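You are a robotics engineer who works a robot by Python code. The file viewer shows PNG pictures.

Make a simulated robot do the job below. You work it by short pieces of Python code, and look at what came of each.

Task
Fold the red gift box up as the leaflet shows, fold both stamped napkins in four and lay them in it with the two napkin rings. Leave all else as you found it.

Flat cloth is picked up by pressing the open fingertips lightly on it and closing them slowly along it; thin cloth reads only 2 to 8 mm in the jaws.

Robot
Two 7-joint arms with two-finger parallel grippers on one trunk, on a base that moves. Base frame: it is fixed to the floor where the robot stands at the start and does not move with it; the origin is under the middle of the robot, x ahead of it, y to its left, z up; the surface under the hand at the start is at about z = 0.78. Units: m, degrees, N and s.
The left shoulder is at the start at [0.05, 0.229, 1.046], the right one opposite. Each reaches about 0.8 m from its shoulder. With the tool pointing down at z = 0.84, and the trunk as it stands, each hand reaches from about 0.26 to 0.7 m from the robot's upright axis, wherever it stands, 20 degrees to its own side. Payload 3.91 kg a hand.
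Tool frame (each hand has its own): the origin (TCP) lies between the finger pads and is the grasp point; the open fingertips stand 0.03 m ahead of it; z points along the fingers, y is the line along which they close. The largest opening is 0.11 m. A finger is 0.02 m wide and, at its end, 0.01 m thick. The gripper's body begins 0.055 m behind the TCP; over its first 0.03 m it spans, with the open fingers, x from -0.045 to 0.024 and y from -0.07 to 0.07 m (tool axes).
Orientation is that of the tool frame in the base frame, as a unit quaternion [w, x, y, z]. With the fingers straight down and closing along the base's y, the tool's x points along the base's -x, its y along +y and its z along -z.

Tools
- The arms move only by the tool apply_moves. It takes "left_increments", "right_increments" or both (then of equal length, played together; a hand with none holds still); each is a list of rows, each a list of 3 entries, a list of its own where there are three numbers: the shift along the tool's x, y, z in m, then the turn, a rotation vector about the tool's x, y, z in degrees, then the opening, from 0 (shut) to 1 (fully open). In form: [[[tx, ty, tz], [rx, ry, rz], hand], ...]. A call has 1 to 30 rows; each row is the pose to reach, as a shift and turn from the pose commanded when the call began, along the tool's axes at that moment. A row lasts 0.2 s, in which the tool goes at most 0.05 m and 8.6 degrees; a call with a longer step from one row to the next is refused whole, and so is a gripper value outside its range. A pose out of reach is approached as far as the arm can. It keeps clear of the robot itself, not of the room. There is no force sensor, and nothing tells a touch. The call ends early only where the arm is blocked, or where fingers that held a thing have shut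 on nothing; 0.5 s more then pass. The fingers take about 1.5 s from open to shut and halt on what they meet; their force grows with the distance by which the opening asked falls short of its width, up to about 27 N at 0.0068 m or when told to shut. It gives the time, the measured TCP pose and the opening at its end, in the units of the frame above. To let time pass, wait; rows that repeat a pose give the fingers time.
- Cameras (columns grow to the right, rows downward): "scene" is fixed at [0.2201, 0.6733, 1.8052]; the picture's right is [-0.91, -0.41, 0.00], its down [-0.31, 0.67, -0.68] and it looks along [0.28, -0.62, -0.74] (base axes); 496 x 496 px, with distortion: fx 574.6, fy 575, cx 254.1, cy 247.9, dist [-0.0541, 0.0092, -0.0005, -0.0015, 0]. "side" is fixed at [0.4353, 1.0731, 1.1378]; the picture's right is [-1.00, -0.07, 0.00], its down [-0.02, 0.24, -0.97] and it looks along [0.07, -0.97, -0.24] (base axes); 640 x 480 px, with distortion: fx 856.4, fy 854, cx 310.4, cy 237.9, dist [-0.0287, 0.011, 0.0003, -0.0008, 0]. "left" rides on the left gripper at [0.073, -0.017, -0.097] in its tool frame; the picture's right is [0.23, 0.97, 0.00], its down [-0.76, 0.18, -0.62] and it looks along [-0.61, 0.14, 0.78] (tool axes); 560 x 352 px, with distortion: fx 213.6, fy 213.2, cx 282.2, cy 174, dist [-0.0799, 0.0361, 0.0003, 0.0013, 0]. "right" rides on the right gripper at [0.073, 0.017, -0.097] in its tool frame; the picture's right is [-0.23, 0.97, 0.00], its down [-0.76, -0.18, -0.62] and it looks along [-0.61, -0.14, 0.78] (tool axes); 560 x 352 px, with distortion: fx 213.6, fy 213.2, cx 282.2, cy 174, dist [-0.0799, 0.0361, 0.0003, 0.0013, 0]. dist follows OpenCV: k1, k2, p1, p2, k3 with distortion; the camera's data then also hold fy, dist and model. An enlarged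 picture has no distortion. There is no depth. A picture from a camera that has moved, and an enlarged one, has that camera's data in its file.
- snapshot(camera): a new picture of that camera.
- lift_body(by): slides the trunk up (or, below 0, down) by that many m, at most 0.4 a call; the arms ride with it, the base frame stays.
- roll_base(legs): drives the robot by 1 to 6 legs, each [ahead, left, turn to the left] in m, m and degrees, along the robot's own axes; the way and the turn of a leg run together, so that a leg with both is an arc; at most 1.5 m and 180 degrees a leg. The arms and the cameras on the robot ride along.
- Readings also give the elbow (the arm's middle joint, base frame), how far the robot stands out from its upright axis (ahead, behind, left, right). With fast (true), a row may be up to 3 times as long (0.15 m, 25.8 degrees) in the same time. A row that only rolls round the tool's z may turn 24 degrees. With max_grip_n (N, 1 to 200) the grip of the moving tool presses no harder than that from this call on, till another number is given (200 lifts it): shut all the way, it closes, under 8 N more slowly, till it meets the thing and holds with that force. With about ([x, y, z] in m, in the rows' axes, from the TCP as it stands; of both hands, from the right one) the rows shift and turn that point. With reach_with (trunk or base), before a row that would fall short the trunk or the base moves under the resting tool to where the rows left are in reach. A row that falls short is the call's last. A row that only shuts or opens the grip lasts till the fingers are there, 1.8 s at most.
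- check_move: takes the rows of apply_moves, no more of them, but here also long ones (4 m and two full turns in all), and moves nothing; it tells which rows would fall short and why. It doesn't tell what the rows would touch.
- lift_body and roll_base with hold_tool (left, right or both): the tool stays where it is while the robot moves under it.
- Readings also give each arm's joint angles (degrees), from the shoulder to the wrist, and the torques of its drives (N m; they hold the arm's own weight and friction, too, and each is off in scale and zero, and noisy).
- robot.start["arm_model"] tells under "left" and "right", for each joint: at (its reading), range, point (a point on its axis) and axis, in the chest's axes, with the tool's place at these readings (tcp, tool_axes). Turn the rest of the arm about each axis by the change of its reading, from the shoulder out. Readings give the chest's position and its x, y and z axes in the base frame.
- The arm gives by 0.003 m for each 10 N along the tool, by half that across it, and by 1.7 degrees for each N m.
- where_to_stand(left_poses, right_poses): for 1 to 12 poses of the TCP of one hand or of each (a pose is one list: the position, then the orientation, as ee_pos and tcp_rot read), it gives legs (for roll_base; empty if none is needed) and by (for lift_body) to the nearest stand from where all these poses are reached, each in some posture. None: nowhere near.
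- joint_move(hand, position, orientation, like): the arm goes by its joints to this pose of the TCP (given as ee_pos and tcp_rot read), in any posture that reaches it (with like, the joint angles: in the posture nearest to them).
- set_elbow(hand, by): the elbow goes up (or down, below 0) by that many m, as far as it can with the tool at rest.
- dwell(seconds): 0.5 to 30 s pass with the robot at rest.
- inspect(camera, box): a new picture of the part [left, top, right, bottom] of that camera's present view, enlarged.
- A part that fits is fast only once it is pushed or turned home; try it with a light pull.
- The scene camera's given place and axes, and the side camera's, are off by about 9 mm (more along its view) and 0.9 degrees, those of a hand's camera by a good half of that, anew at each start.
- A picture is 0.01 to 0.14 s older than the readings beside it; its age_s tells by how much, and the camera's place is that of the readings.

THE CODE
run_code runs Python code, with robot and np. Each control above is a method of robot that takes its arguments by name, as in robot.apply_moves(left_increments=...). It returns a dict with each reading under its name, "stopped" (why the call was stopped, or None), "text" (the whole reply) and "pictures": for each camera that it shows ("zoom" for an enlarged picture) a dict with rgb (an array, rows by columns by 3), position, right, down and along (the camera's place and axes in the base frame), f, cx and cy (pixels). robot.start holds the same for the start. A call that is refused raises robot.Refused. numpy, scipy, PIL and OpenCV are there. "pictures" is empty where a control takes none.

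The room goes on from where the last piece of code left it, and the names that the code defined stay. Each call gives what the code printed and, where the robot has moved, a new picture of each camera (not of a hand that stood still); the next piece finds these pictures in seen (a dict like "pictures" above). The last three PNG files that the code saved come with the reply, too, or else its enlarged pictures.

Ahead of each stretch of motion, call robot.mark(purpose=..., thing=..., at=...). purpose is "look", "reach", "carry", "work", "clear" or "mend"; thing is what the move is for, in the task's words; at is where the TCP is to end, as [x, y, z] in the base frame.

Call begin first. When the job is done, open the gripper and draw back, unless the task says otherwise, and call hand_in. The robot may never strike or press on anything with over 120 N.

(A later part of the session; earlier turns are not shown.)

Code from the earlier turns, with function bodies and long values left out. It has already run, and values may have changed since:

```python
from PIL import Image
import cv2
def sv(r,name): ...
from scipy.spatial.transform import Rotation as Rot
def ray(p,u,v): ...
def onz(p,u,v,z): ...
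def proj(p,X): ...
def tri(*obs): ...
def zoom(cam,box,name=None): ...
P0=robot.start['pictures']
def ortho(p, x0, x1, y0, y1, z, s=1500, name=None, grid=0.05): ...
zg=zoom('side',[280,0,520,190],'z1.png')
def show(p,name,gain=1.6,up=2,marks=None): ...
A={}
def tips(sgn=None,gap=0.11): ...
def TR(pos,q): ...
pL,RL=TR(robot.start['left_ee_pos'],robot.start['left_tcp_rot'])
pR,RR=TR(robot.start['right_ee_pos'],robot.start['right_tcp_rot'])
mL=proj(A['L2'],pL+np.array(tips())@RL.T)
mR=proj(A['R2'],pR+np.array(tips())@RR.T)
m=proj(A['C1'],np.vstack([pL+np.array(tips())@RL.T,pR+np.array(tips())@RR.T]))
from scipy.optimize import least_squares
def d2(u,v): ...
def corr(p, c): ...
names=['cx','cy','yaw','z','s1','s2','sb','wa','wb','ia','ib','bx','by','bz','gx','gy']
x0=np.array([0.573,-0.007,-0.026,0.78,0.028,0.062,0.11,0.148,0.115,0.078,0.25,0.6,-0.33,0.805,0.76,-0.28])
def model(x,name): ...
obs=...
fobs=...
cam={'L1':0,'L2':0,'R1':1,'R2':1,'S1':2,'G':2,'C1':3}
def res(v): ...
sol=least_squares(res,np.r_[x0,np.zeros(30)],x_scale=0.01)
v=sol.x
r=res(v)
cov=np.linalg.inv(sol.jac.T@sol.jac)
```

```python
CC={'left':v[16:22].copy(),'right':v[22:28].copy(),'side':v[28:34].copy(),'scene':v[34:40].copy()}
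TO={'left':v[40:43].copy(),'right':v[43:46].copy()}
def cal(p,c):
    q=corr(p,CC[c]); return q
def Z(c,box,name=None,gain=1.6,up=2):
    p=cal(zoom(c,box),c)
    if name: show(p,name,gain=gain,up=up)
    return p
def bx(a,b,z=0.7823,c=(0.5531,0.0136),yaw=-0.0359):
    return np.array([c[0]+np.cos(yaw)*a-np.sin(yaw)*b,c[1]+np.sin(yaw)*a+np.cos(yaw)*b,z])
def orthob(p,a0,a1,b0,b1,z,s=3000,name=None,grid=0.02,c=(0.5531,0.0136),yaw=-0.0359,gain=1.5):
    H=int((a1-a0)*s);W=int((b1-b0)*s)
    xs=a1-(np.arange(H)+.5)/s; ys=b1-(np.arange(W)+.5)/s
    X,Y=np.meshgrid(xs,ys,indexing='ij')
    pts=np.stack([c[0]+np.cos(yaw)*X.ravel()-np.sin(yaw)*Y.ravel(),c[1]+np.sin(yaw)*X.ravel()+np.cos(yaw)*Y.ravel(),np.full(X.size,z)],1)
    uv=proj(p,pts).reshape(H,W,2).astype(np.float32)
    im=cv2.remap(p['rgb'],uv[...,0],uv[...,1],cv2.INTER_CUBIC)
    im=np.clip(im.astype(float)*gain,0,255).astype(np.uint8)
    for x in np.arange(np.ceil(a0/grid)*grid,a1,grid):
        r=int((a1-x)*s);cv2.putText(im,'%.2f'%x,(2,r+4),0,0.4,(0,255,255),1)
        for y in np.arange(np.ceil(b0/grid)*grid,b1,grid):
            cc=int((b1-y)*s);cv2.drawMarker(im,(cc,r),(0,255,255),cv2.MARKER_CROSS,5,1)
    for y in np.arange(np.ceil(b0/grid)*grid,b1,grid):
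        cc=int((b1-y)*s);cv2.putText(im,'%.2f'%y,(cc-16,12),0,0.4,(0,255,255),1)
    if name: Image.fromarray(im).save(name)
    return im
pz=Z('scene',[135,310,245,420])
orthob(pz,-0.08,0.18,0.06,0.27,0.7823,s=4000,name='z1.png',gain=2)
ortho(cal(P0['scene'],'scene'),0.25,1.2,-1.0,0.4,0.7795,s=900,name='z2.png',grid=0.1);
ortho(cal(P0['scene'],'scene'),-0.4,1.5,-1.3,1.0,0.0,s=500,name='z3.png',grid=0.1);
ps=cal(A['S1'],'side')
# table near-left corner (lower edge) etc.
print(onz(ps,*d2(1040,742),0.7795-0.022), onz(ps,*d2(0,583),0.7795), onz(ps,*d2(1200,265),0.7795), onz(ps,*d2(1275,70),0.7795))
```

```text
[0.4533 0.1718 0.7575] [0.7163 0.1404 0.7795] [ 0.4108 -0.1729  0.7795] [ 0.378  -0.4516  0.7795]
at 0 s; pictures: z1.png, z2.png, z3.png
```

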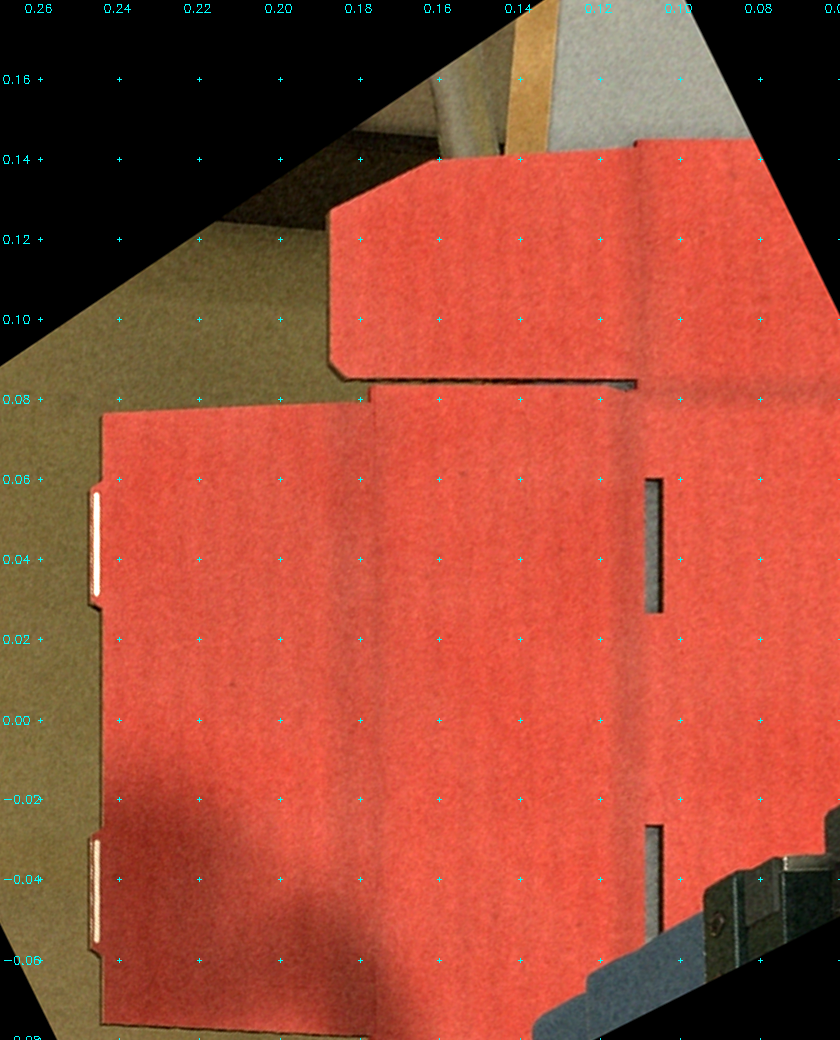

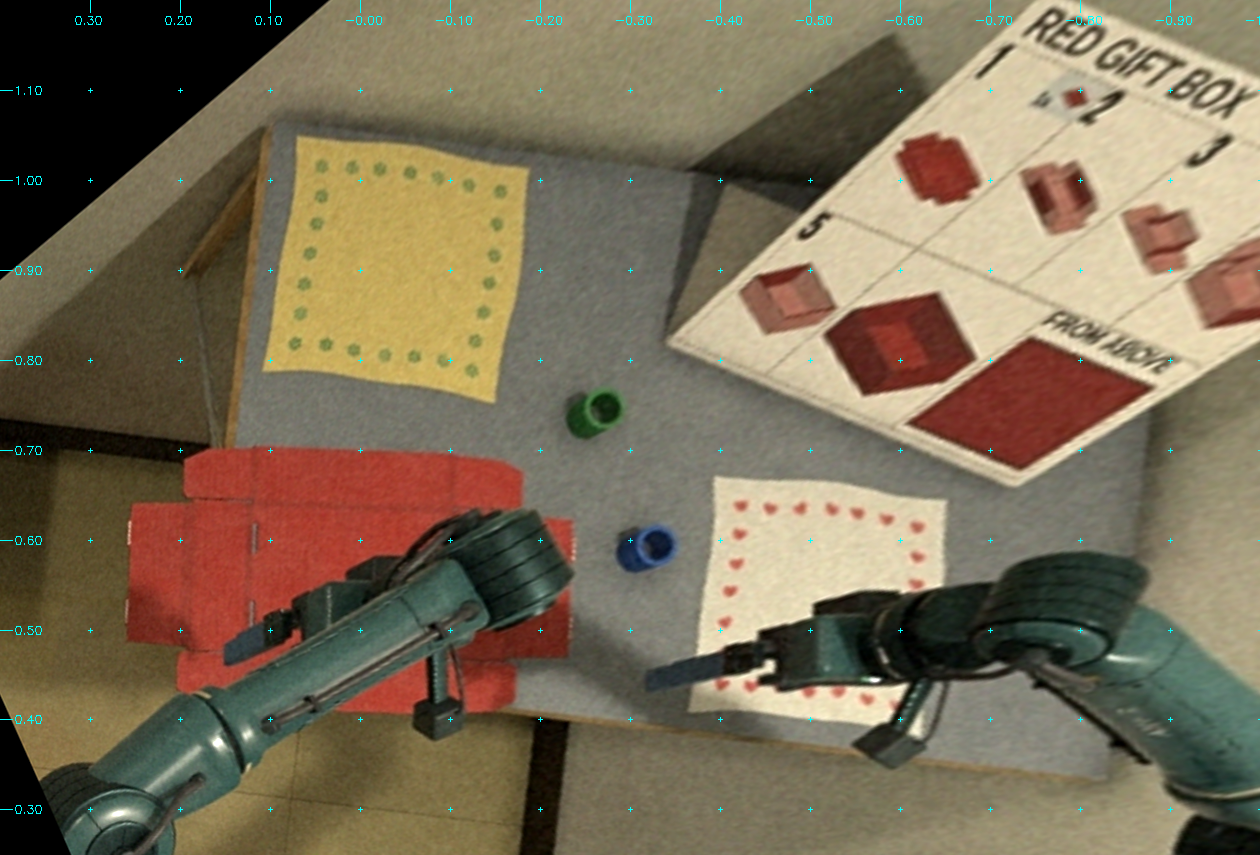

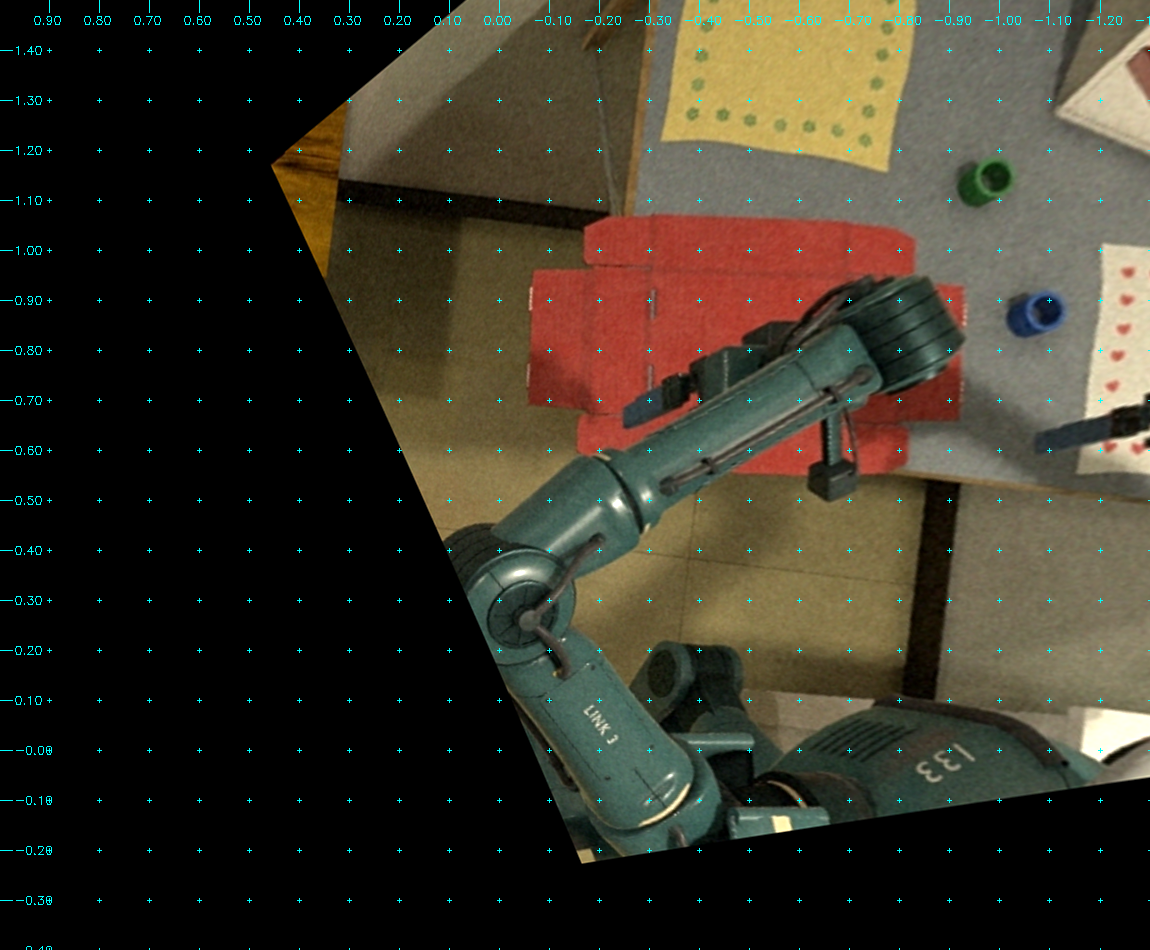

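```python
pl=cal(P0['left'],'left');psn=cal(P0['scene'],'scene');psd=cal(P0['side'],'side');pr=cal(P0['right'],'right')
l2=cal(A['L2'],'left')
for z in (0.4,0.5,0.6,0.7,0.8):
    print(z,onz(l2,*d2(678,435),z),onz(l2,*d2(568,628),z),'|',onz(psn,0,436,z),onz(psn,82,495,z))
print('wood base corner',onz(l2,*d2(660,312),0.0),onz(l2,*d2(660,312),0.05))
print('chair',onz(pl,395,42,0),onz(pl,408,92,0),onz(pl,480,120,0.45),onz(pl,470,45,0.45))
# white cabinet: top front corner
print(tri((psd,527,229),(psn,458,247)))
for z in (0.7,0.75,0.8,0.85): print(z,onz(psd,527,229,z),onz(psd,517,181,z))
print('knee',tri((psd,512,478),(psn,387,385)))
Z('left',[300,0,560,260],'z1.png',gain=1.5);Z('scene',[380,150,496,496],'z2.png',gain=2);
```

```text
0.4 [0.7886 0.4314 0.4   ] [1.0964 0.3923 0.4   ] | [1.0596 0.3876 0.4   ] [0.7811 0.4226 0.4   ]
0.5 [0.7275 0.3959 0.5   ] [0.9917 0.3624 0.5   ] | [1.    0.408 0.5  ] [0.7412 0.4405 0.5   ]
0.6 [0.6664 0.3605 0.6   ] [0.887  0.3325 0.6   ] | [0.9403 0.4285 0.6   ] [0.7013 0.4585 0.6   ]
0.7 [0.6053 0.3251 0.7   ] [0.7824 0.3026 0.7   ] | [0.8806 0.4489 0.7   ] [0.6614 0.4765 0.7   ]
0.8 [0.5442 0.2896 0.8   ] [0.6777 0.2727 0.8   ] | [0.8209 0.4694 0.8   ] [0.6215 0.4944 0.8   ]
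wood base corner [0.8345 0.4771 0.    ] [0.8129 0.4637 0.05  ]
chair [0.3643 0.7031 0.    ] [0.5525 0.8893 0.    ] [0.4985 0.8956 0.45  ] [0.3216 0.6937 0.45  ]
(array([ 0.1457, -0.3498,  0.7951]), [0.0033470480574801778, 0.003347048057480189])
0.7 [ 0.0685 -0.7496  0.7   ] [-0.0108 -1.3281  0.7   ]
0.75 [ 0.1106 -0.5409  0.75  ] [ 0.0403 -1.0531  0.75  ]
0.8 [ 0.1526 -0.3323  0.8   ] [ 0.0914 -0.7781  0.8   ]
0.85 [ 0.1946 -0.1236  0.85  ] [ 0.1425 -0.5031  0.85  ]
knee (array([ 0.1923, -0.1272,  0.4544]), [0.0028346015698557862, 0.002834601569855799])
at 0 s; pictures: z1.png, z2.png
```

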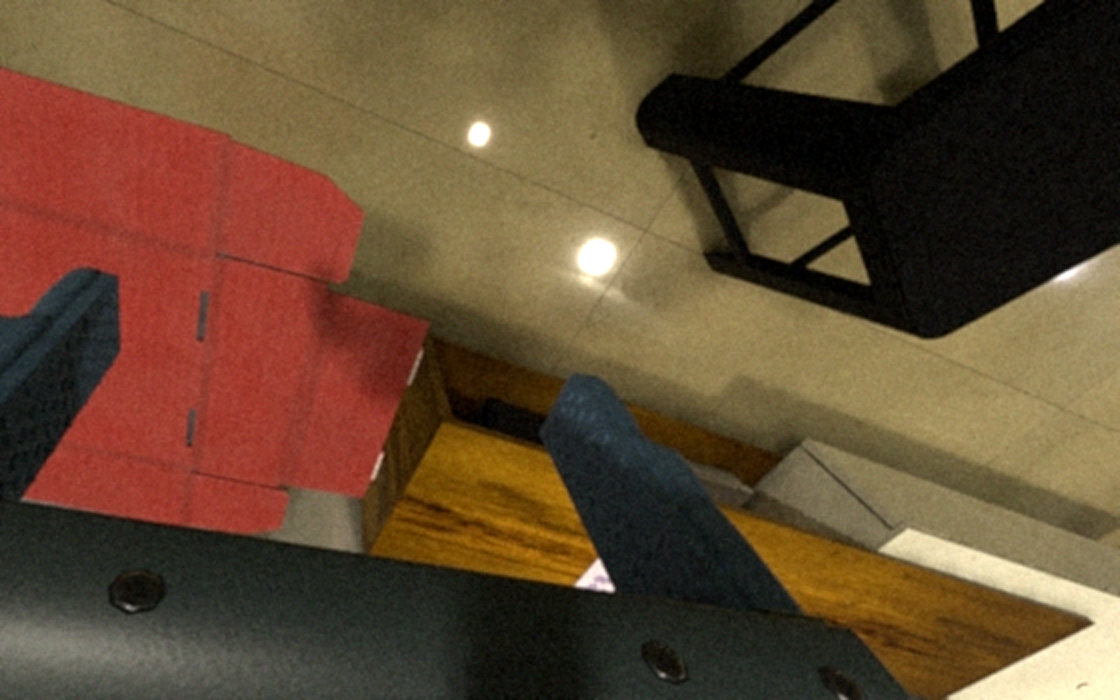

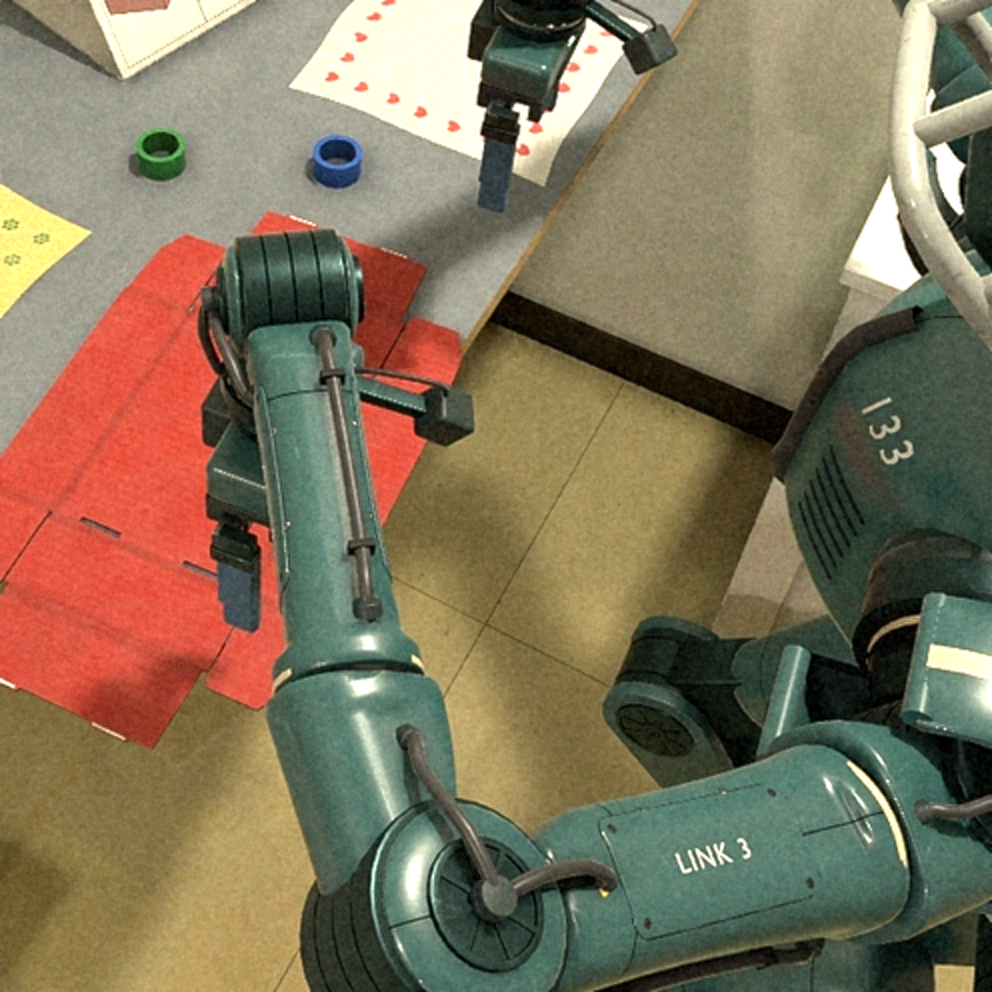

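```python
from scipy.spatial.transform import Slerp
AM=robot.start['arm_model']
def fk(h,q,chest=(0,0,1.0459),head=0.):
    m=AM[h];T=np.eye(4);pts=[]
    for i in range(7):
        pts.append((T@np.r_[m['point'][i],1])[:3])
        R=Rot.from_rotvec(np.array(m['axis'][i])/np.linalg.norm(m['axis'][i])*np.radians(q[i]-m['at'][i])).as_matrix()
        M=np.eye(4);M[:3,:3]=R;p=np.array(m['point'][i]);M[:3,3]=p-R@p;T=T@M
    H=Rot.from_euler('z',head,degrees=True).as_matrix()
    return H@(T@np.r_[m['tcp'],1])[:3]+chest,H@T[:3,:3]@np.array(m['tool_axes']).T,np.array(pts)@H.T+chest
def ik(h,p,R,q0,chest=(0,0,1.0459),head=0.):
    rg=np.array(AM[h]['range'])
    def f(q):
        a,B,_=fk(h,q,chest,head)
        return np.r_[(a-p)*1000,Rot.from_matrix(R.T@B).as_rotvec()*300,(q-q0)*0.01]
    s=least_squares(f,np.clip(q0,rg[:,0]+3.1,rg[:,1]-3.1),bounds=(rg[:,0]+3,rg[:,1]-3))
    return s.x,np.linalg.norm(s.fun[:3]),np.linalg.norm(s.fun[3:6])/300*57.3
def ori(z,y):
    z=np.array(z,float);z/=np.linalg.norm(z);y=np.array(y,float);y=y-z*(y@z);y/=np.linalg.norm(y)
    return np.stack([np.cross(y,z),y,z],1)
def rot(ax,deg): ax=np.array(ax,float);return Rot.from_rotvec(ax/np.linalg.norm(ax)*np.radians(deg)).as_matrix()
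def quat(R): q=Rot.from_matrix(R).as_quat();return [float(q[3]),float(q[0]),float(q[1]),float(q[2])]
LAST=robot.start
CMD={h:[*TR(LAST[h+'_ee_pos'],LAST[h+'_tcp_rot']),1.0] for h in ('left','right')}
def meas(h): return TR(LAST[h+'_ee_pos'],LAST[h+'_tcp_rot'])
def ang(R1,R2): return np.degrees(Rot.from_matrix(R1.T@R2).magnitude())
def rows_of(poses,c):
    return [[[float(x) for x in c[1].T@(p-c[0])],[float(x) for x in np.degrees(Rot.from_matrix(c[1].T@R).as_rotvec())],float(np.clip(g,0,1))] for p,R,g in poses]
def path(start,wps,v=0.04,w=7.5,blend=0.025,ease=True,vg=0.14):
    """wps: list of (p,R,g[,v]); dense polyline, corners rounded, resampled to rows"""
    K=[(np.array(start[0],float),start[1],start[2],v)]
    for x in wps:
        K.append((np.array(x[0],float),x[1] if x[1] is not None else K[-1][1],x[2] if x[2] is not None else K[-1][2],x[3] if len(x)>3 else v))
    T=[0]
    for a,b in zip(K[:-1],K[1:]):
        T.append(T[-1]+max(np.linalg.norm(b[0]-a[0])/b[3],ang(a[1],b[1])/w,abs(b[2]-a[2])/vg,1e-3))
    T=np.array(T);P=np.array([k[0] for k in K]);G=np.array([k[2] for k in K])
    sl=Slerp(T,Rot.from_matrix(np.array([k[1] for k in K])))
    lin=lambda t:np.array([np.interp(t,T,P[:,j]) for j in range(3)])
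    def pos(t):
        for i in range(1,len(T)-1):
            s1=np.linalg.norm(P[i]-P[i-1])/(T[i]-T[i-1]);s2=np.linalg.norm(P[i+1]-P[i])/(T[i+1]-T[i])
            d1=min((T[i]-T[i-1])/2,blend/max(s1,1e-6));d2_=min((T[i+1]-T[i])/2,blend/max(s2,1e-6))
            if blend>0 and T[i]-d1<t<T[i]+d2_:
                u=(t-T[i]+d1)/(d1+d2_);return (1-u)**2*lin(T[i]-d1)+2*u*(1-u)*P[i]+u*u*lin(T[i]+d2_)
        return lin(t)
    e=min(1.5,T[-1]) if ease else 0
    n=max(1,int(np.ceil(T[-1]+e)));out=[]
    tt=np.linspace(0,n,n*20+1);ee=max(e*n/(T[-1]+e),1e-6)
    sp=np.clip(np.minimum(tt,n-tt)/ee,0,1) if ease else np.ones_like(tt)
    s=np.r_[0,np.cumsum((sp[1:]+sp[:-1])/2)];s=s/s[-1]*T[-1]
    for i in range(1,n+1):
        t=min(s[i*20],T[-1]);out.append((pos(t),sl(t).as_matrix(),float(np.interp(t,T,G))))
    return out
def stretch(poses,start,n):
    K=[start]+list(poses);m=len(poses)
    if m==n: return list(poses)
    sl=Slerp(np.arange(m+1),Rot.from_matrix(np.array([k[1] for k in K])));P=np.array([k[0] for k in K]);G=[k[2] for k in K]
    return [(np.array([np.interp(t,np.arange(m+1),P[:,j]) for j in range(3)]),sl(min(t,m)).as_matrix(),float(np.interp(t,np.arange(m+1),G))) for t in np.arange(1,n+1)*m/n]
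def status(hs=('left','right')):
    for h in hs:
        p,R=meas(h);print(h,'pos',p,'err mm',((p-CMD[h][0])*1000).round(1),'ang %.1f'%ang(R,CMD[h][1]),'gap',LAST[h+'_finger_gap'],'q',LAST[h+'_joint angles'],'tq',LAST[h+'_joint torques'],'elb',LAST[h+'_elbow'])
    print('t',LAST['t'],'chest',LAST['chest position'],'base',LAST['robot x, y, heading'])
def run(left=None,right=None,**kw):
    global LAST
    L={h:list(x) for h,x in (('left',left),('right',right)) if x}
    n=max(len(x) for x in L.values())
    for h in L: L[h]+= [L[h][-1]]*(n-len(L[h]))
    k=int(np.ceil(n/30));cuts=[int(round(i*n/k)) for i in range(k+1)]
    for a,b in zip(cuts[:-1],cuts[1:]):
        r=robot.apply_moves(**{h+'_increments':rows_of(L[h][a:b],CMD[h]) for h in L},**kw);LAST=r
        for h in L: CMD[h]=list(L[h][b-1])
        if r['stopped']:
            print('STOPPED',r['stopped']);print(r['text'])
            for h in L: CMD[h]=[*meas(h),CMD[h][2]]
            return False
    return True
def chk(left=None,right=None):
    L={h:list(x) for h,x in (('left',left),('right',right)) if x}
    n=max(len(x) for x in L.values())
    for h in L: L[h]+= [L[h][-1]]*(n-len(L[h]))
    idx=sorted(set(np.linspace(0,n-1,min(n,30)).round().astype(int)))
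    r=robot.check_move(**{h+'_increments':rows_of([L[h][i] for i in idx],CMD[h]) for h in L});print(n,'rows:',r['text'][:900]);return r
BC=np.array([0.5531,0.0136]);BY=-0.0359;ZT=0.7823
def B(a,b,h=0.): return bx(a,b,ZT+h,BC,BY)
def Bd(a,b,h=0.): return B(a,b,h)-B(0,0,0)
# far ear grasp: tool along -b, camera on top or below?
for yv in ((0,0,1),(0,0,-1)):
  for ch in ((0,0,1.0459),(0.1,0,1.0459),(0.13,0.0,1.0)):
    q=np.array(LAST['left_joint angles']);out=[]
    for nm,a,sg in (('far',0.118,1),('near',-0.118,-1)):
      for th in (0,60,125):
        M=rot(Bd(0,-sg,0),th);R=M@ori(Bd(0,-1,0),yv);c=B(0.082*sg,0.197,-0.001);p=c+M@(B(a,0.197,-0.001)-c)
        q,e,ea=ik('left',p,R,q,np.array(ch));out.append((nm,th,q.round(0).tolist(),round(e,1),round(ea,1),fk('left',q,np.array(ch))[2][3].round(2).tolist()))
    print(yv,ch,'tool x',ori(Bd(0,-1,0),yv)[:,0]);[print('  ',o) for o in out]
```

```text
(0, 0, 1) (0, 0, 1.0459) tool x [ 0.9994 -0.0359  0.    ]
   ('far', 0, [66.0, 17.0, -62.0, 8.0, 152.0, -94.0, 159.0], np.float64(69.5), np.float64(8.3), [0.33, 0.3, 0.93])
   ('far', 60, [67.0, 18.0, -59.0, 8.0, 149.0, -97.0, 101.0], np.float64(50.1), np.float64(6.0), [0.33, 0.31, 0.94])
   ('far', 125, [66.0, 18.0, -53.0, 8.0, 143.0, -101.0, 35.0], np.float64(25.8), np.float64(3.0), [0.33, 0.31, 0.93])
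   ('near', 0, [38.0, 54.0, -59.0, 74.0, 161.0, -76.0, 158.0], np.float64(0.0), np.float64(0.0), [0.18, 0.47, 0.9])
   ('near', 60, [50.0, 21.0, -74.0, 5.0, 161.0, -112.0, 169.0], np.float64(131.2), np.float64(31.8), [0.28, 0.32, 0.86])
   ('near', 125, [38.0, 22.0, -81.0, 5.0, 161.0, -112.0, 169.0], np.float64(254.6), np.float64(82.1), [0.24, 0.33, 0.82])
(0, 0, 1) (0.1, 0, 1.0459) tool x [ 0.9994 -0.0359  0.    ]
   ('far', 0, [62.0, 19.0, -64.0, 8.0, 154.0, -103.0, 155.0], np.float64(6.2), np.float64(0.7), [0.42, 0.31, 0.91])
   ('far', 60, [55.0, 31.0, -53.0, 37.0, 149.0, -92.0, 105.0], np.float64(0.0), np.float64(0.0), [0.38, 0.38, 0.9])
   ('far', 125, [42.0, 37.0, -40.0, 55.0, 142.0, -88.0, 46.0], np.float64(0.0), np.float64(0.0), [0.33, 0.41, 0.87])
   ('near', 0, [15.0, 66.0, -46.0, 96.0, 161.0, -69.0, 154.0], np.float64(0.0), np.float64(0.0), [0.2, 0.51, 0.91])
   ('near', 60, [3.0, 65.0, -47.0, 95.0, 161.0, -69.0, 169.0], np.float64(126.7), np.float64(31.3), [0.17, 0.5, 0.9])
   ('near', 125, [-23.0, -20.0, -40.0, 141.0, 161.0, 77.0, 169.0], np.float64(245.9), np.float64(66.2), [0.05, 0.11, 0.78])
(0, 0, 1) (0.13, 0.0, 1.0) tool x [ 0.9994 -0.0359  0.    ]
   ('far', 0, [57.0, 39.0, -66.0, 47.0, 161.0, -86.0, 164.0], np.float64(0.0), np.float64(0.0), [0.4, 0.41, 0.87])
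   ('far', 60, [51.0, 43.0, -53.0, 60.0, 154.0, -82.0, 113.0], np.float64(0.0), np.float64(0.0), [0.37, 0.43, 0.86])
   ('far', 125, [38.0, 46.0, -38.0, 73.0, 146.0, -81.0, 53.0], np.float64(0.0), np.float64(0.0), [0.33, 0.44, 0.83])
   ('near', 0, [-2.0, 72.0, -28.0, 109.0, 161.0, -66.0, 158.0], np.float64(0.0), np.float64(0.0), [0.19, 0.52, 0.89])
   ('near', 60, [-28.0, 72.0, -21.0, 113.0, 161.0, -60.0, 169.0], np.float64(145.0), np.float64(30.2), [0.15, 0.52, 0.9])
   ('near', 125, [-24.0, -20.0, -44.0, 141.0, 161.0, 75.0, 169.0], np.float64(258.1), np.float64(63.2), [0.08, 0.11, 0.73])
(0, 0, -1) (0, 0, 1.0459) tool x [-0.9994  0.0359  0.    ]
   ('far', 0, [64.0, 16.0, -37.0, 8.0, 127.0, -95.0, -20.0], np.float64(69.6), np.float64(8.3), [0.33, 0.3, 0.93])
   ('far', 60, [66.0, 16.0, -26.0, 8.0, 117.0, -99.0, -77.0], np.float64(50.2), np.float64(6.0), [0.33, 0.31, 0.94])
   ('far', 125, [64.0, 16.0, -15.0, 8.0, 106.0, -103.0, -144.0], np.float64(25.9), np.float64(3.0), [0.33, 0.31, 0.93])
   ('near', 0, [28.0, 48.0, -40.0, 74.0, 148.0, -80.0, -14.0], np.float64(0.0), np.float64(0.0), [0.16, 0.45, 0.86])
   ('near', 60, [38.0, 52.0, -52.0, 75.0, 157.0, -77.0, 46.0], np.float64(0.0), np.float64(0.0), [0.18, 0.46, 0.89])
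   ('near', 125, [48.0, 47.0, -63.0, 63.0, 161.0, -80.0, 108.0], np.float64(0.0), np.float64(0.0), [0.22, 0.44, 0.9])
(0, 0, -1) (0.1, 0, 1.0459) tool x [-0.9994  0.0359  0.    ]
   ('far', 0, [62.0, 19.0, -58.0, 8.0, 149.0, -104.0, -25.0], np.float64(6.2), np.float64(0.7), [0.42, 0.31, 0.91])
   ('far', 60, [53.0, 31.0, -48.0, 37.0, 145.0, -93.0, -73.0], np.float64(0.0), np.float64(0.0), [0.38, 0.37, 0.89])
   ('far', 125, [41.0, 35.0, -35.0, 55.0, 138.0, -89.0, -132.0], np.float64(0.0), np.float64(0.0), [0.33, 0.4, 0.86])
   ('near', 0, [15.0, 66.0, -46.0, 96.0, 161.0, -69.0, -26.0], np.float64(0.0), np.float64(0.0), [0.2, 0.51, 0.91])
   ('near', 60, [18.0, 66.0, -44.0, 98.0, 161.0, -68.0, 39.0], np.float64(0.0), np.float64(0.0), [0.21, 0.51, 0.92])
   ('near', 125, [29.0, 62.0, -52.0, 90.0, 161.0, -70.0, 106.0], np.float64(0.0), np.float64(0.0), [0.24, 0.5, 0.91])
(0, 0, -1) (0.13, 0.0, 1.0) tool x [-0.9994  0.0359  0.    ]
   ('far', 0, [56.0, 38.0, -63.0, 47.0, 158.0, -87.0, -15.0], np.float64(0.0), np.float64(0.0), [0.4, 0.41, 0.86])
   ('far', 60, [50.0, 42.0, -50.0, 60.0, 151.0, -83.0, -66.0], np.float64(0.0), np.float64(0.0), [0.37, 0.43, 0.85])
   ('far', 125, [37.0, 44.0, -35.0, 73.0, 143.0, -82.0, -125.0], np.float64(0.0), np.float64(0.0), [0.33, 0.44, 0.83])
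   ('near', 0, [-1.0, 72.0, -28.0, 109.0, 161.0, -66.0, -22.0], np.float64(0.0), np.float64(0.0), [0.19, 0.52, 0.89])
   ('near', 60, [2.0, 72.0, -26.0, 109.0, 161.0, -66.0, 44.0], np.float64(0.0), np.float64(0.0), [0.2, 0.52, 0.9])
   ('near', 125, [19.0, 68.0, -39.0, 102.0, 161.0, -67.0, 111.0], np.float64(0.0), np.float64(0.0), [0.24, 0.51, 0.89])
at 0 s; pictures: none, as the robot has not moved
```

```python
s1=Z('side',[440,0,640,260],'z1.png',gain=2.2)
s2=Z('scene',[400,60,496,290],'z2.png',gain=2)
print(onz(psd,547,187,0.80),onz(psd,590,196,0.80),onz(psd,590,180,0.81))
```

```text
[ 0.0403 -0.7138  0.8   ] [-0.0261 -0.6249  0.8   ] [-0.0571 -0.7496  0.81  ]
at 0 s; pictures: z1.png, z2.png
```

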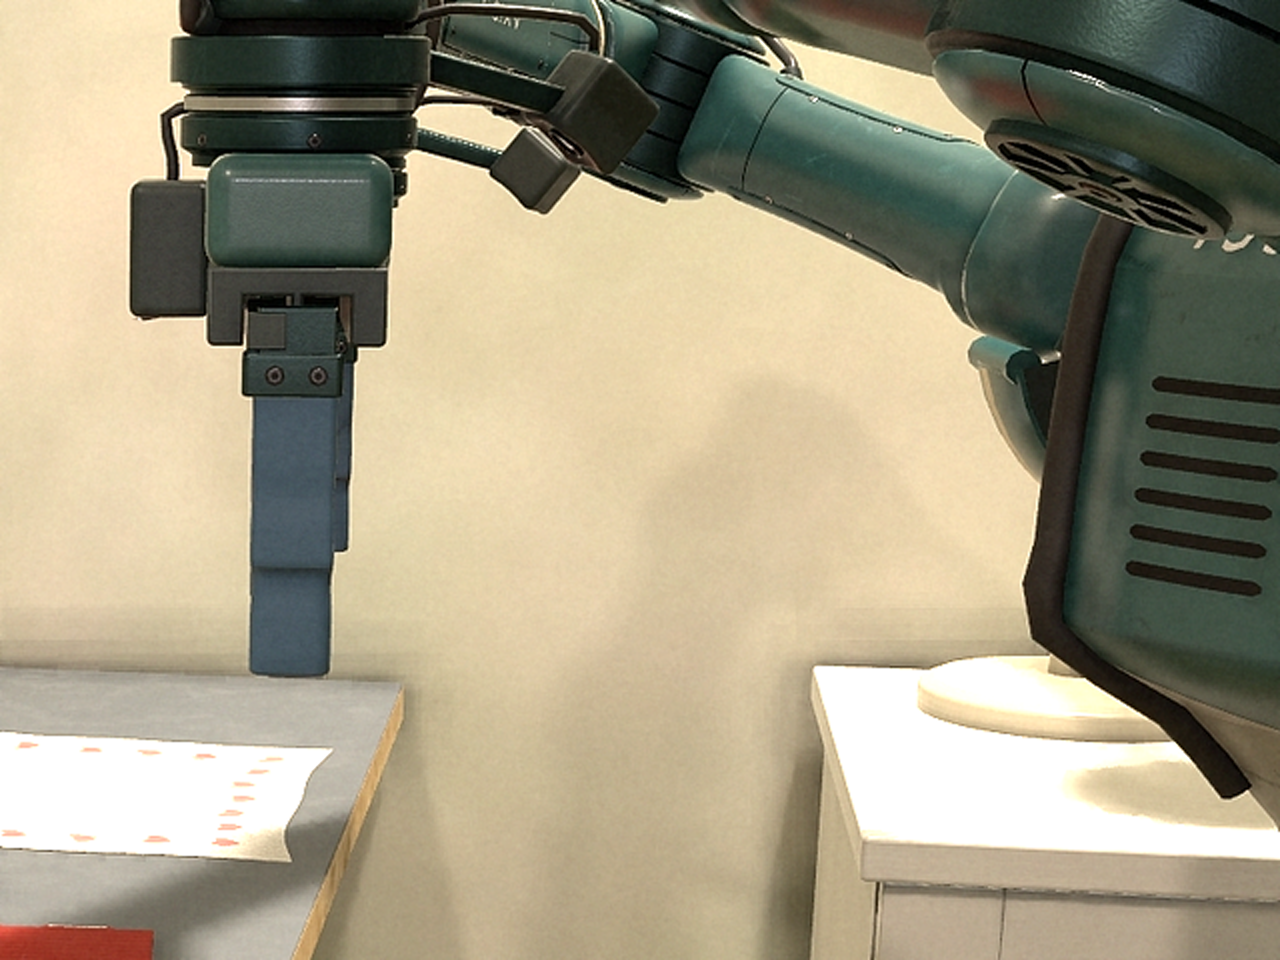

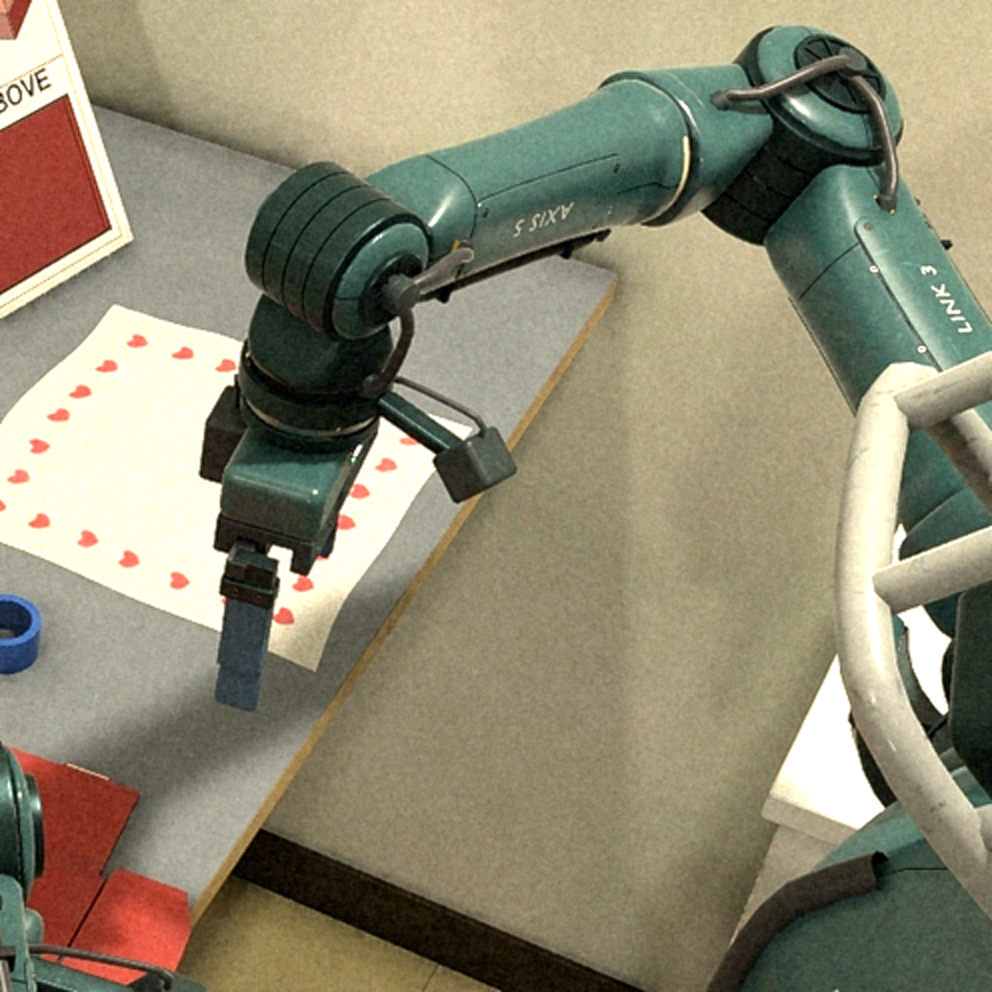

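```python
robot.mark(purpose='reach',thing='red gift box',at=[0.55,0.196,1.014])
LAST=robot.roll_base(legs=[[0.13,0,0]]);print(LAST['text'])
for h in CMD: CMD[h]=[*meas(h),CMD[h][2]]
```

```text
t: 1.5
left_ee_pos: [0.5506, 0.1964, 1.0142]
left_tcp_rot: [0.0, 0.002, 1.0, 0.001]
left_finger_gap: 0.1102
left_joint angles: [119.5, 46.1, -98.2, 104.7, 113.0, -97.8, 58.4]
left_joint torques: [16.62, -1.39, 6.97, -1.7, 0.0, 0.03, 0.08]
left_elbow: [0.3801, 0.4389, 1.1559]
right_ee_pos: [0.5327, -0.2077, 0.9903]
right_tcp_rot: [0.001, 0.0, 1.0, 0.0]
right_finger_gap: 0.1102
right_joint angles: [114.0, 51.2, -93.7, 111.3, -70.6, 98.4, -118.9]
right_joint torques: [11.1, -0.16, 5.2, -0.51, 0.03, 0.01, 0.13]
right_elbow: [0.3728, -0.458, 1.1297]
trunk travel left (down, up): [-0.266, 0.237]
robot x, y, heading: [0.1337, 0.0003, 0.1]
stands out: [0.47, 0.3, 0.5, 0.52]
chest position: [0.1307, -0.0, 1.0458]
chest axes: [[1.0, 0.0014, -0.0001], [-0.0014, 1.0, 0.0], [0.0001, 0.0, 1.0]]
at 1 s; pictures: scene, right, left, side
```

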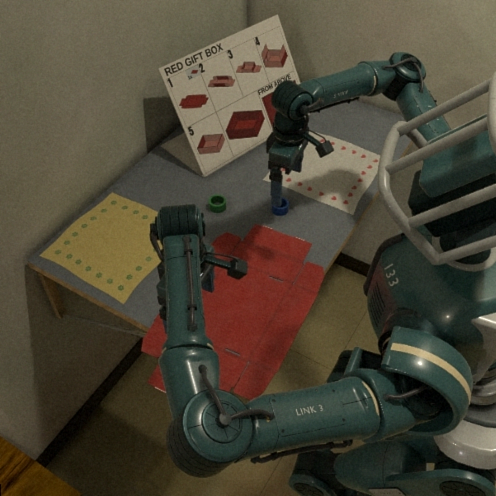

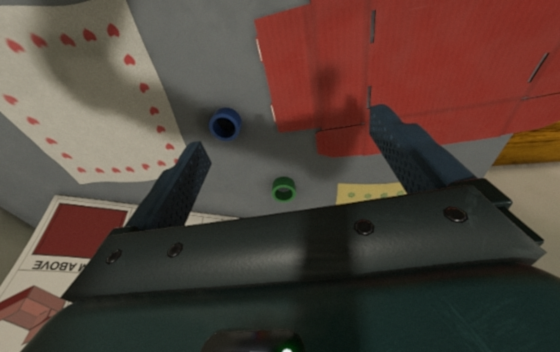

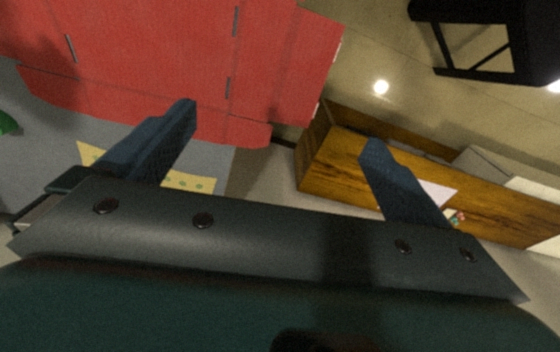

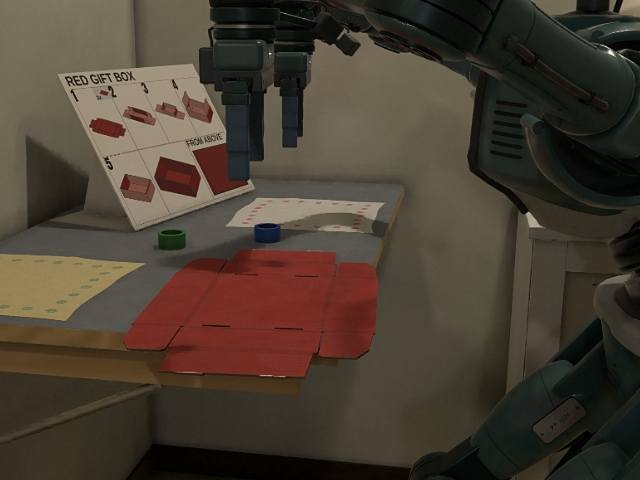

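```python
def finger_lines(h):
    p,R=meas(h);p=p+TO[h];g=LAST[h+'_finger_gap']/2;Ls=[]
    for s in (-1,1):
        c=[[0.01,s*g,0.03],[-0.01,s*g,0.03],[-0.01,s*(g+0.01),0.03],[0.01,s*(g+0.01),0.03]]
        Ls.append(p+np.array(c+[c[0]])@R.T)
        for k in c: Ls.append(p+np.array([k,[k[0],k[1],0.005]])@R.T)
    return Ls
def box_lines(wn=0,wf=0,ears=(0,0,0,0),el=(0,0,0),er=(0,0,0)):
    # ears: near-left, far-left, near-right, far-right ; el/er: end wall, rim, inner angles
    Ls=[np.array([B(a,b) for a,b in ((-.082,-.113),(.082,-.113),(.082,.113),(-.082,.113),(-.082,-.113))])]
    for sa in(-1,1):
        for sb in(-1,1): Ls.append(np.array([B(sa*.0265,sb*.1068),B(sa*.060,sb*.1068)]))
    for sa,w,es in((-1,wn,(ears[0],ears[2])),(1,wf,(ears[1],ears[3]))):
        w=np.radians(w);u=np.array([sa*np.cos(w),0,np.sin(w)]);n=np.array([-sa*np.sin(w),0,np.cos(w)]);o=np.array([sa*.082,0,0]);eb=np.array([0,1.,0])
        Ls.append(np.array([B(*(o+u*r+eb*b)) for r,b in((0,-.111),(.063,-.111),(.063,.111),(0,.111))]))
        for sb,e in zip((1,-1),es):
            e=np.radians(e);d=sb*eb*np.cos(e)+n*np.sin(e)
            Ls.append(np.array([B(*(o+u*r+eb*sb*.1105+d*l)) for r,l in((.003,0),(.003,.073),(.007,.0765),(.045,.0765),(.058,.051),(.061,0))]))
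    for sb,E in((1,el),(-1,er)):
        o=np.array([0,sb*.113,0.]);t=0;ea=np.array([1.,0,0])
        for e,l,w0,w1 in zip(E,(.064,.007,.060),(.083,.0795,.0795),(.083,.0795,.076)):
            t+=np.radians(e);o2=o+l*np.array([0,sb*np.cos(t),np.sin(t)])
            Ls.append(np.array([B(*x) for x in(o+w0*ea,o2+w1*ea,o2-w1*ea,o-w0*ea)]));o=o2
    return Ls
def ov(p,Ls,name=None,gain=1.7,up=2,col=(0,255,255)):
    im=np.clip(p['rgb'].astype(float)*gain,0,255).astype(np.uint8)
    im=cv2.resize(im,None,fx=up,fy=up,interpolation=cv2.INTER_CUBIC)
    for L in Ls:
        L=np.array(L);L=np.vstack([np.linspace(a,b,8) for a,b in zip(L[:-1],L[1:])])
        c=(L-p['position']);zc=c@p['along'];ok=(zc>0.02)&(np.linalg.norm(c,axis=1)<zc*2.0)
        if not ok.any(): continue
        uv=(proj(p,L[ok])+.5)*up-.5
        cv2.polylines(im,[np.round(uv*16).astype(np.int32)],False,col,1,cv2.LINE_AA,4)
    if name: Image.fromarray(im).save(name)
    return im
def HC(p,h):
    q=cal(p,h);q['position']=q['position']+TO[h];return q
def ZH(h,box=(0,0,560,352)): return HC(zoom(h,box),h)
def ZA(c,X,r):
    # zoom of camera c round point X, half size r metres
    p=robot.snapshot(camera=c)['pictures'][c];p=cal(p,c);u,w=proj(p,X)[0];k=r*p['f']/((np.array(X)-p['position'])@p['along'])
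    H,W=p['rgb'].shape[:2];kx=k*W/H
    kx=min(kx,W/2-1);k=min(k,H/2-1);u=np.clip(u,kx,W-kx);w=np.clip(w,k,H-k)
    bb=[u-kx,w-k,u+kx,w+k]
    return ZH(c,bb) if c in TO else Z(c,bb)
FL=lambda:finger_lines('left')+finger_lines('right')
ov(ZH('left',(30,0,400,230)),box_lines()+FL(),'z1.png');ov(ZH('right',(200,0,560,230)),box_lines()+FL(),'z2.png');ov(Z('side',[180,90,340,210]),FL(),'z3.png',gain=2.2)
RD=ori((0,0,-1),Bd(0,1,0))
RE=ori(Bd(0,-1,0),(0,0,-1))
pr_=path(CMD['right'],[(B(0,-0.04,0.075),RD,1.0),(B(0,-0.04,0.036),RD,1.0,0.02)])
pl_=path(CMD['left'],[(B(-0.118,0.27,0.06),rot(Bd(1,0,0),20)@RE,0.5),(B(-0.118,0.232,-0.001),RE,0.3)],blend=0.04)
chk(left=pl_,right=pr_);
```

```text
14 rows: every row is in reach
at 1 s; pictures: scene, side, z1.png, z2.png, z3.png
```

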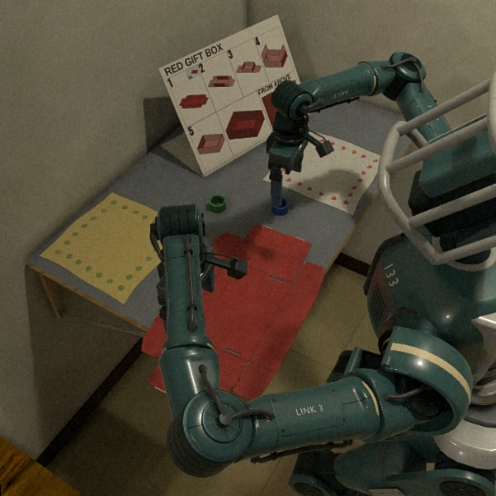

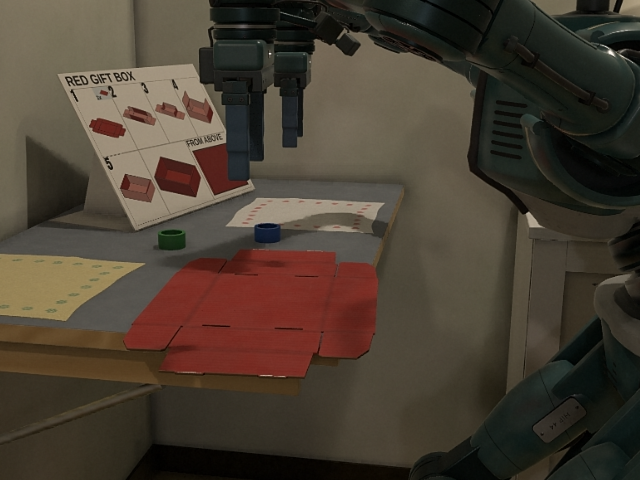

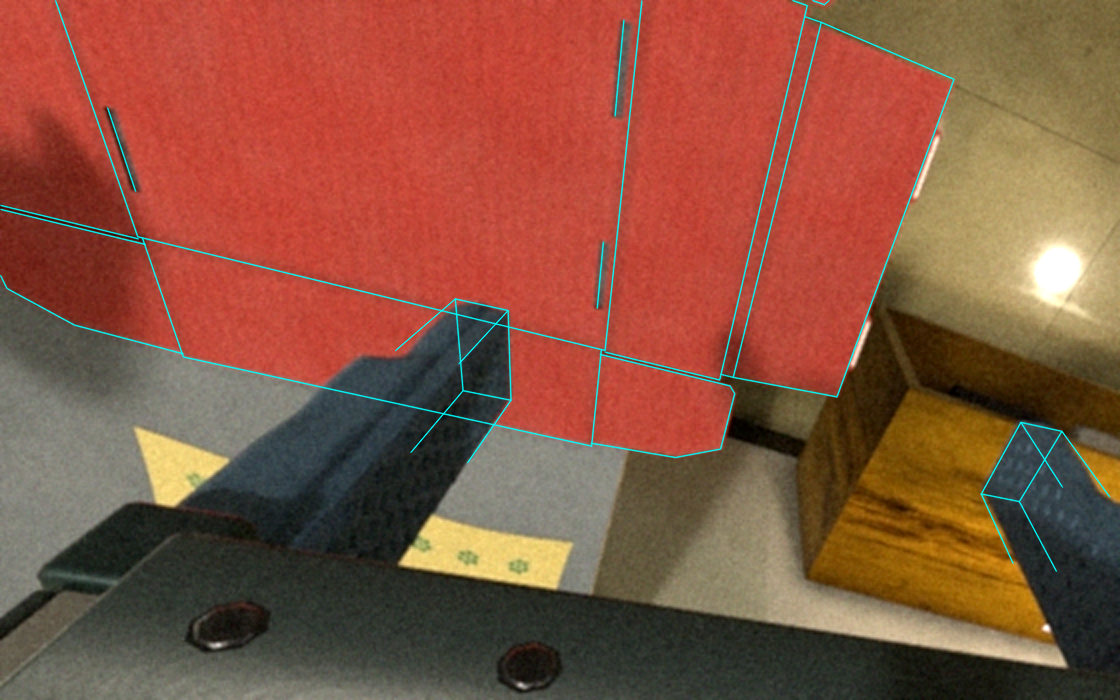

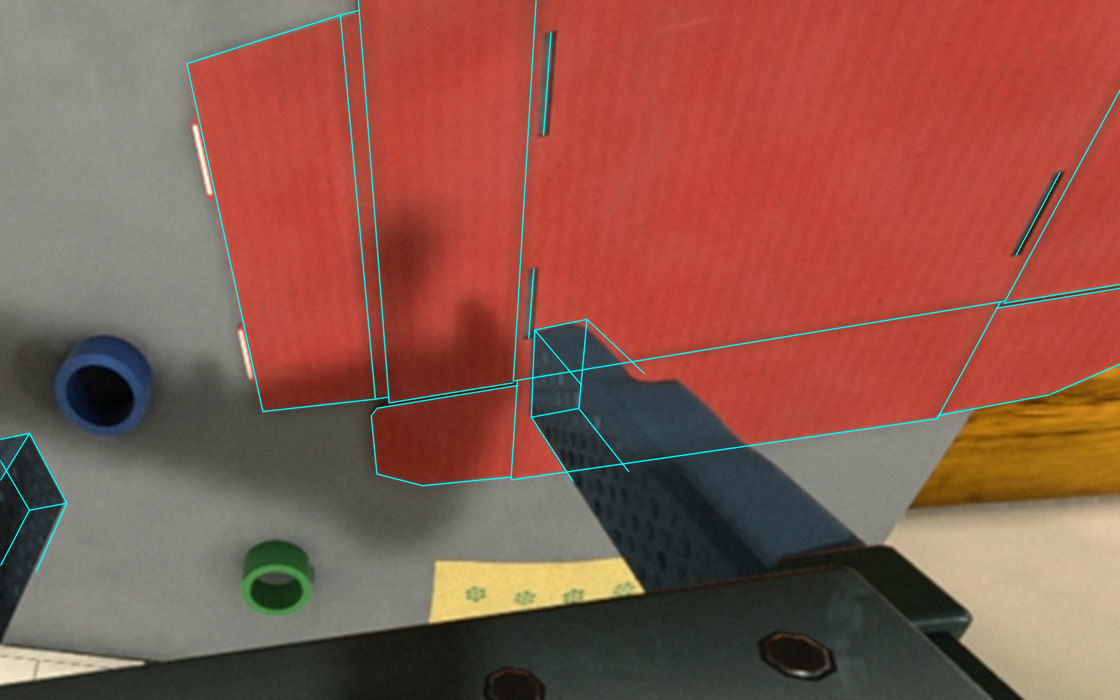

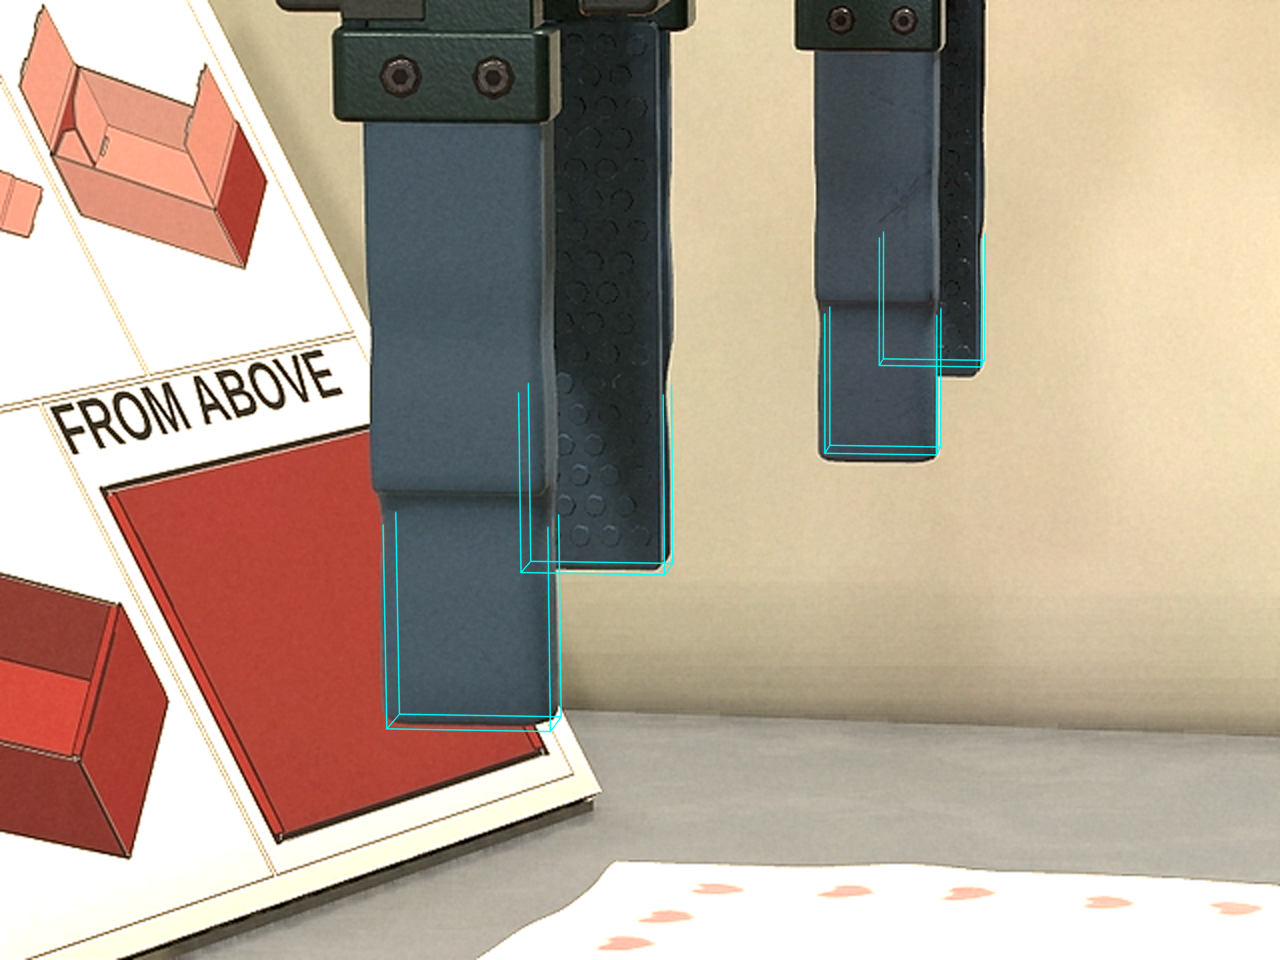

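```python
robot.mark(purpose='reach',thing='red gift box',at=[float(x) for x in pl_[-1][0]])
n=max(len(pl_),len(pr_))
run(left=stretch(pl_,CMD['left'],n),right=stretch(pr_,CMD['right'],n));status()
ov(ZH('left',(130,50,430,240)),box_lines()+FL(),'z1.png');ov(ZH('right',(130,50,430,240)),box_lines()+FL(),'z2.png');ov(Z('side',[200,235,380,370]),box_lines()+FL(),'z3.png',gain=2.2);
```

```text
left pos [0.4436 0.2492 0.7812] err mm [ 0.1 -0.5 -0.1] ang 0.2 gap 0.0324 q [-12.1, 44.7, 1.2, 97.4, 134.3, -87.9, -6.1] tq [6.99, 5.82, 4.92, 3.69, 1.01, -0.18, 0.09] elb [0.1541, 0.4471, 0.827]
right pos [ 0.5522 -0.0262  0.8181] err mm [ 0.5  0.2 -0.2] ang 0.3 gap 0.1102 q [96.0, 19.0, -103.8, 99.7, -86.5, 77.5, -98.1] tq [13.27, 2.15, 5.72, 0.74, 0.09, 0.05, 0.1] elb [0.4801, -0.311, 1.072]
t 8.0 chest [0.1312, -0.0, 1.0457] base [0.1342, 0.0003, 0.1]
at 8 s; pictures: scene, right, left, side, z1.png, z2.png, z3.png
```

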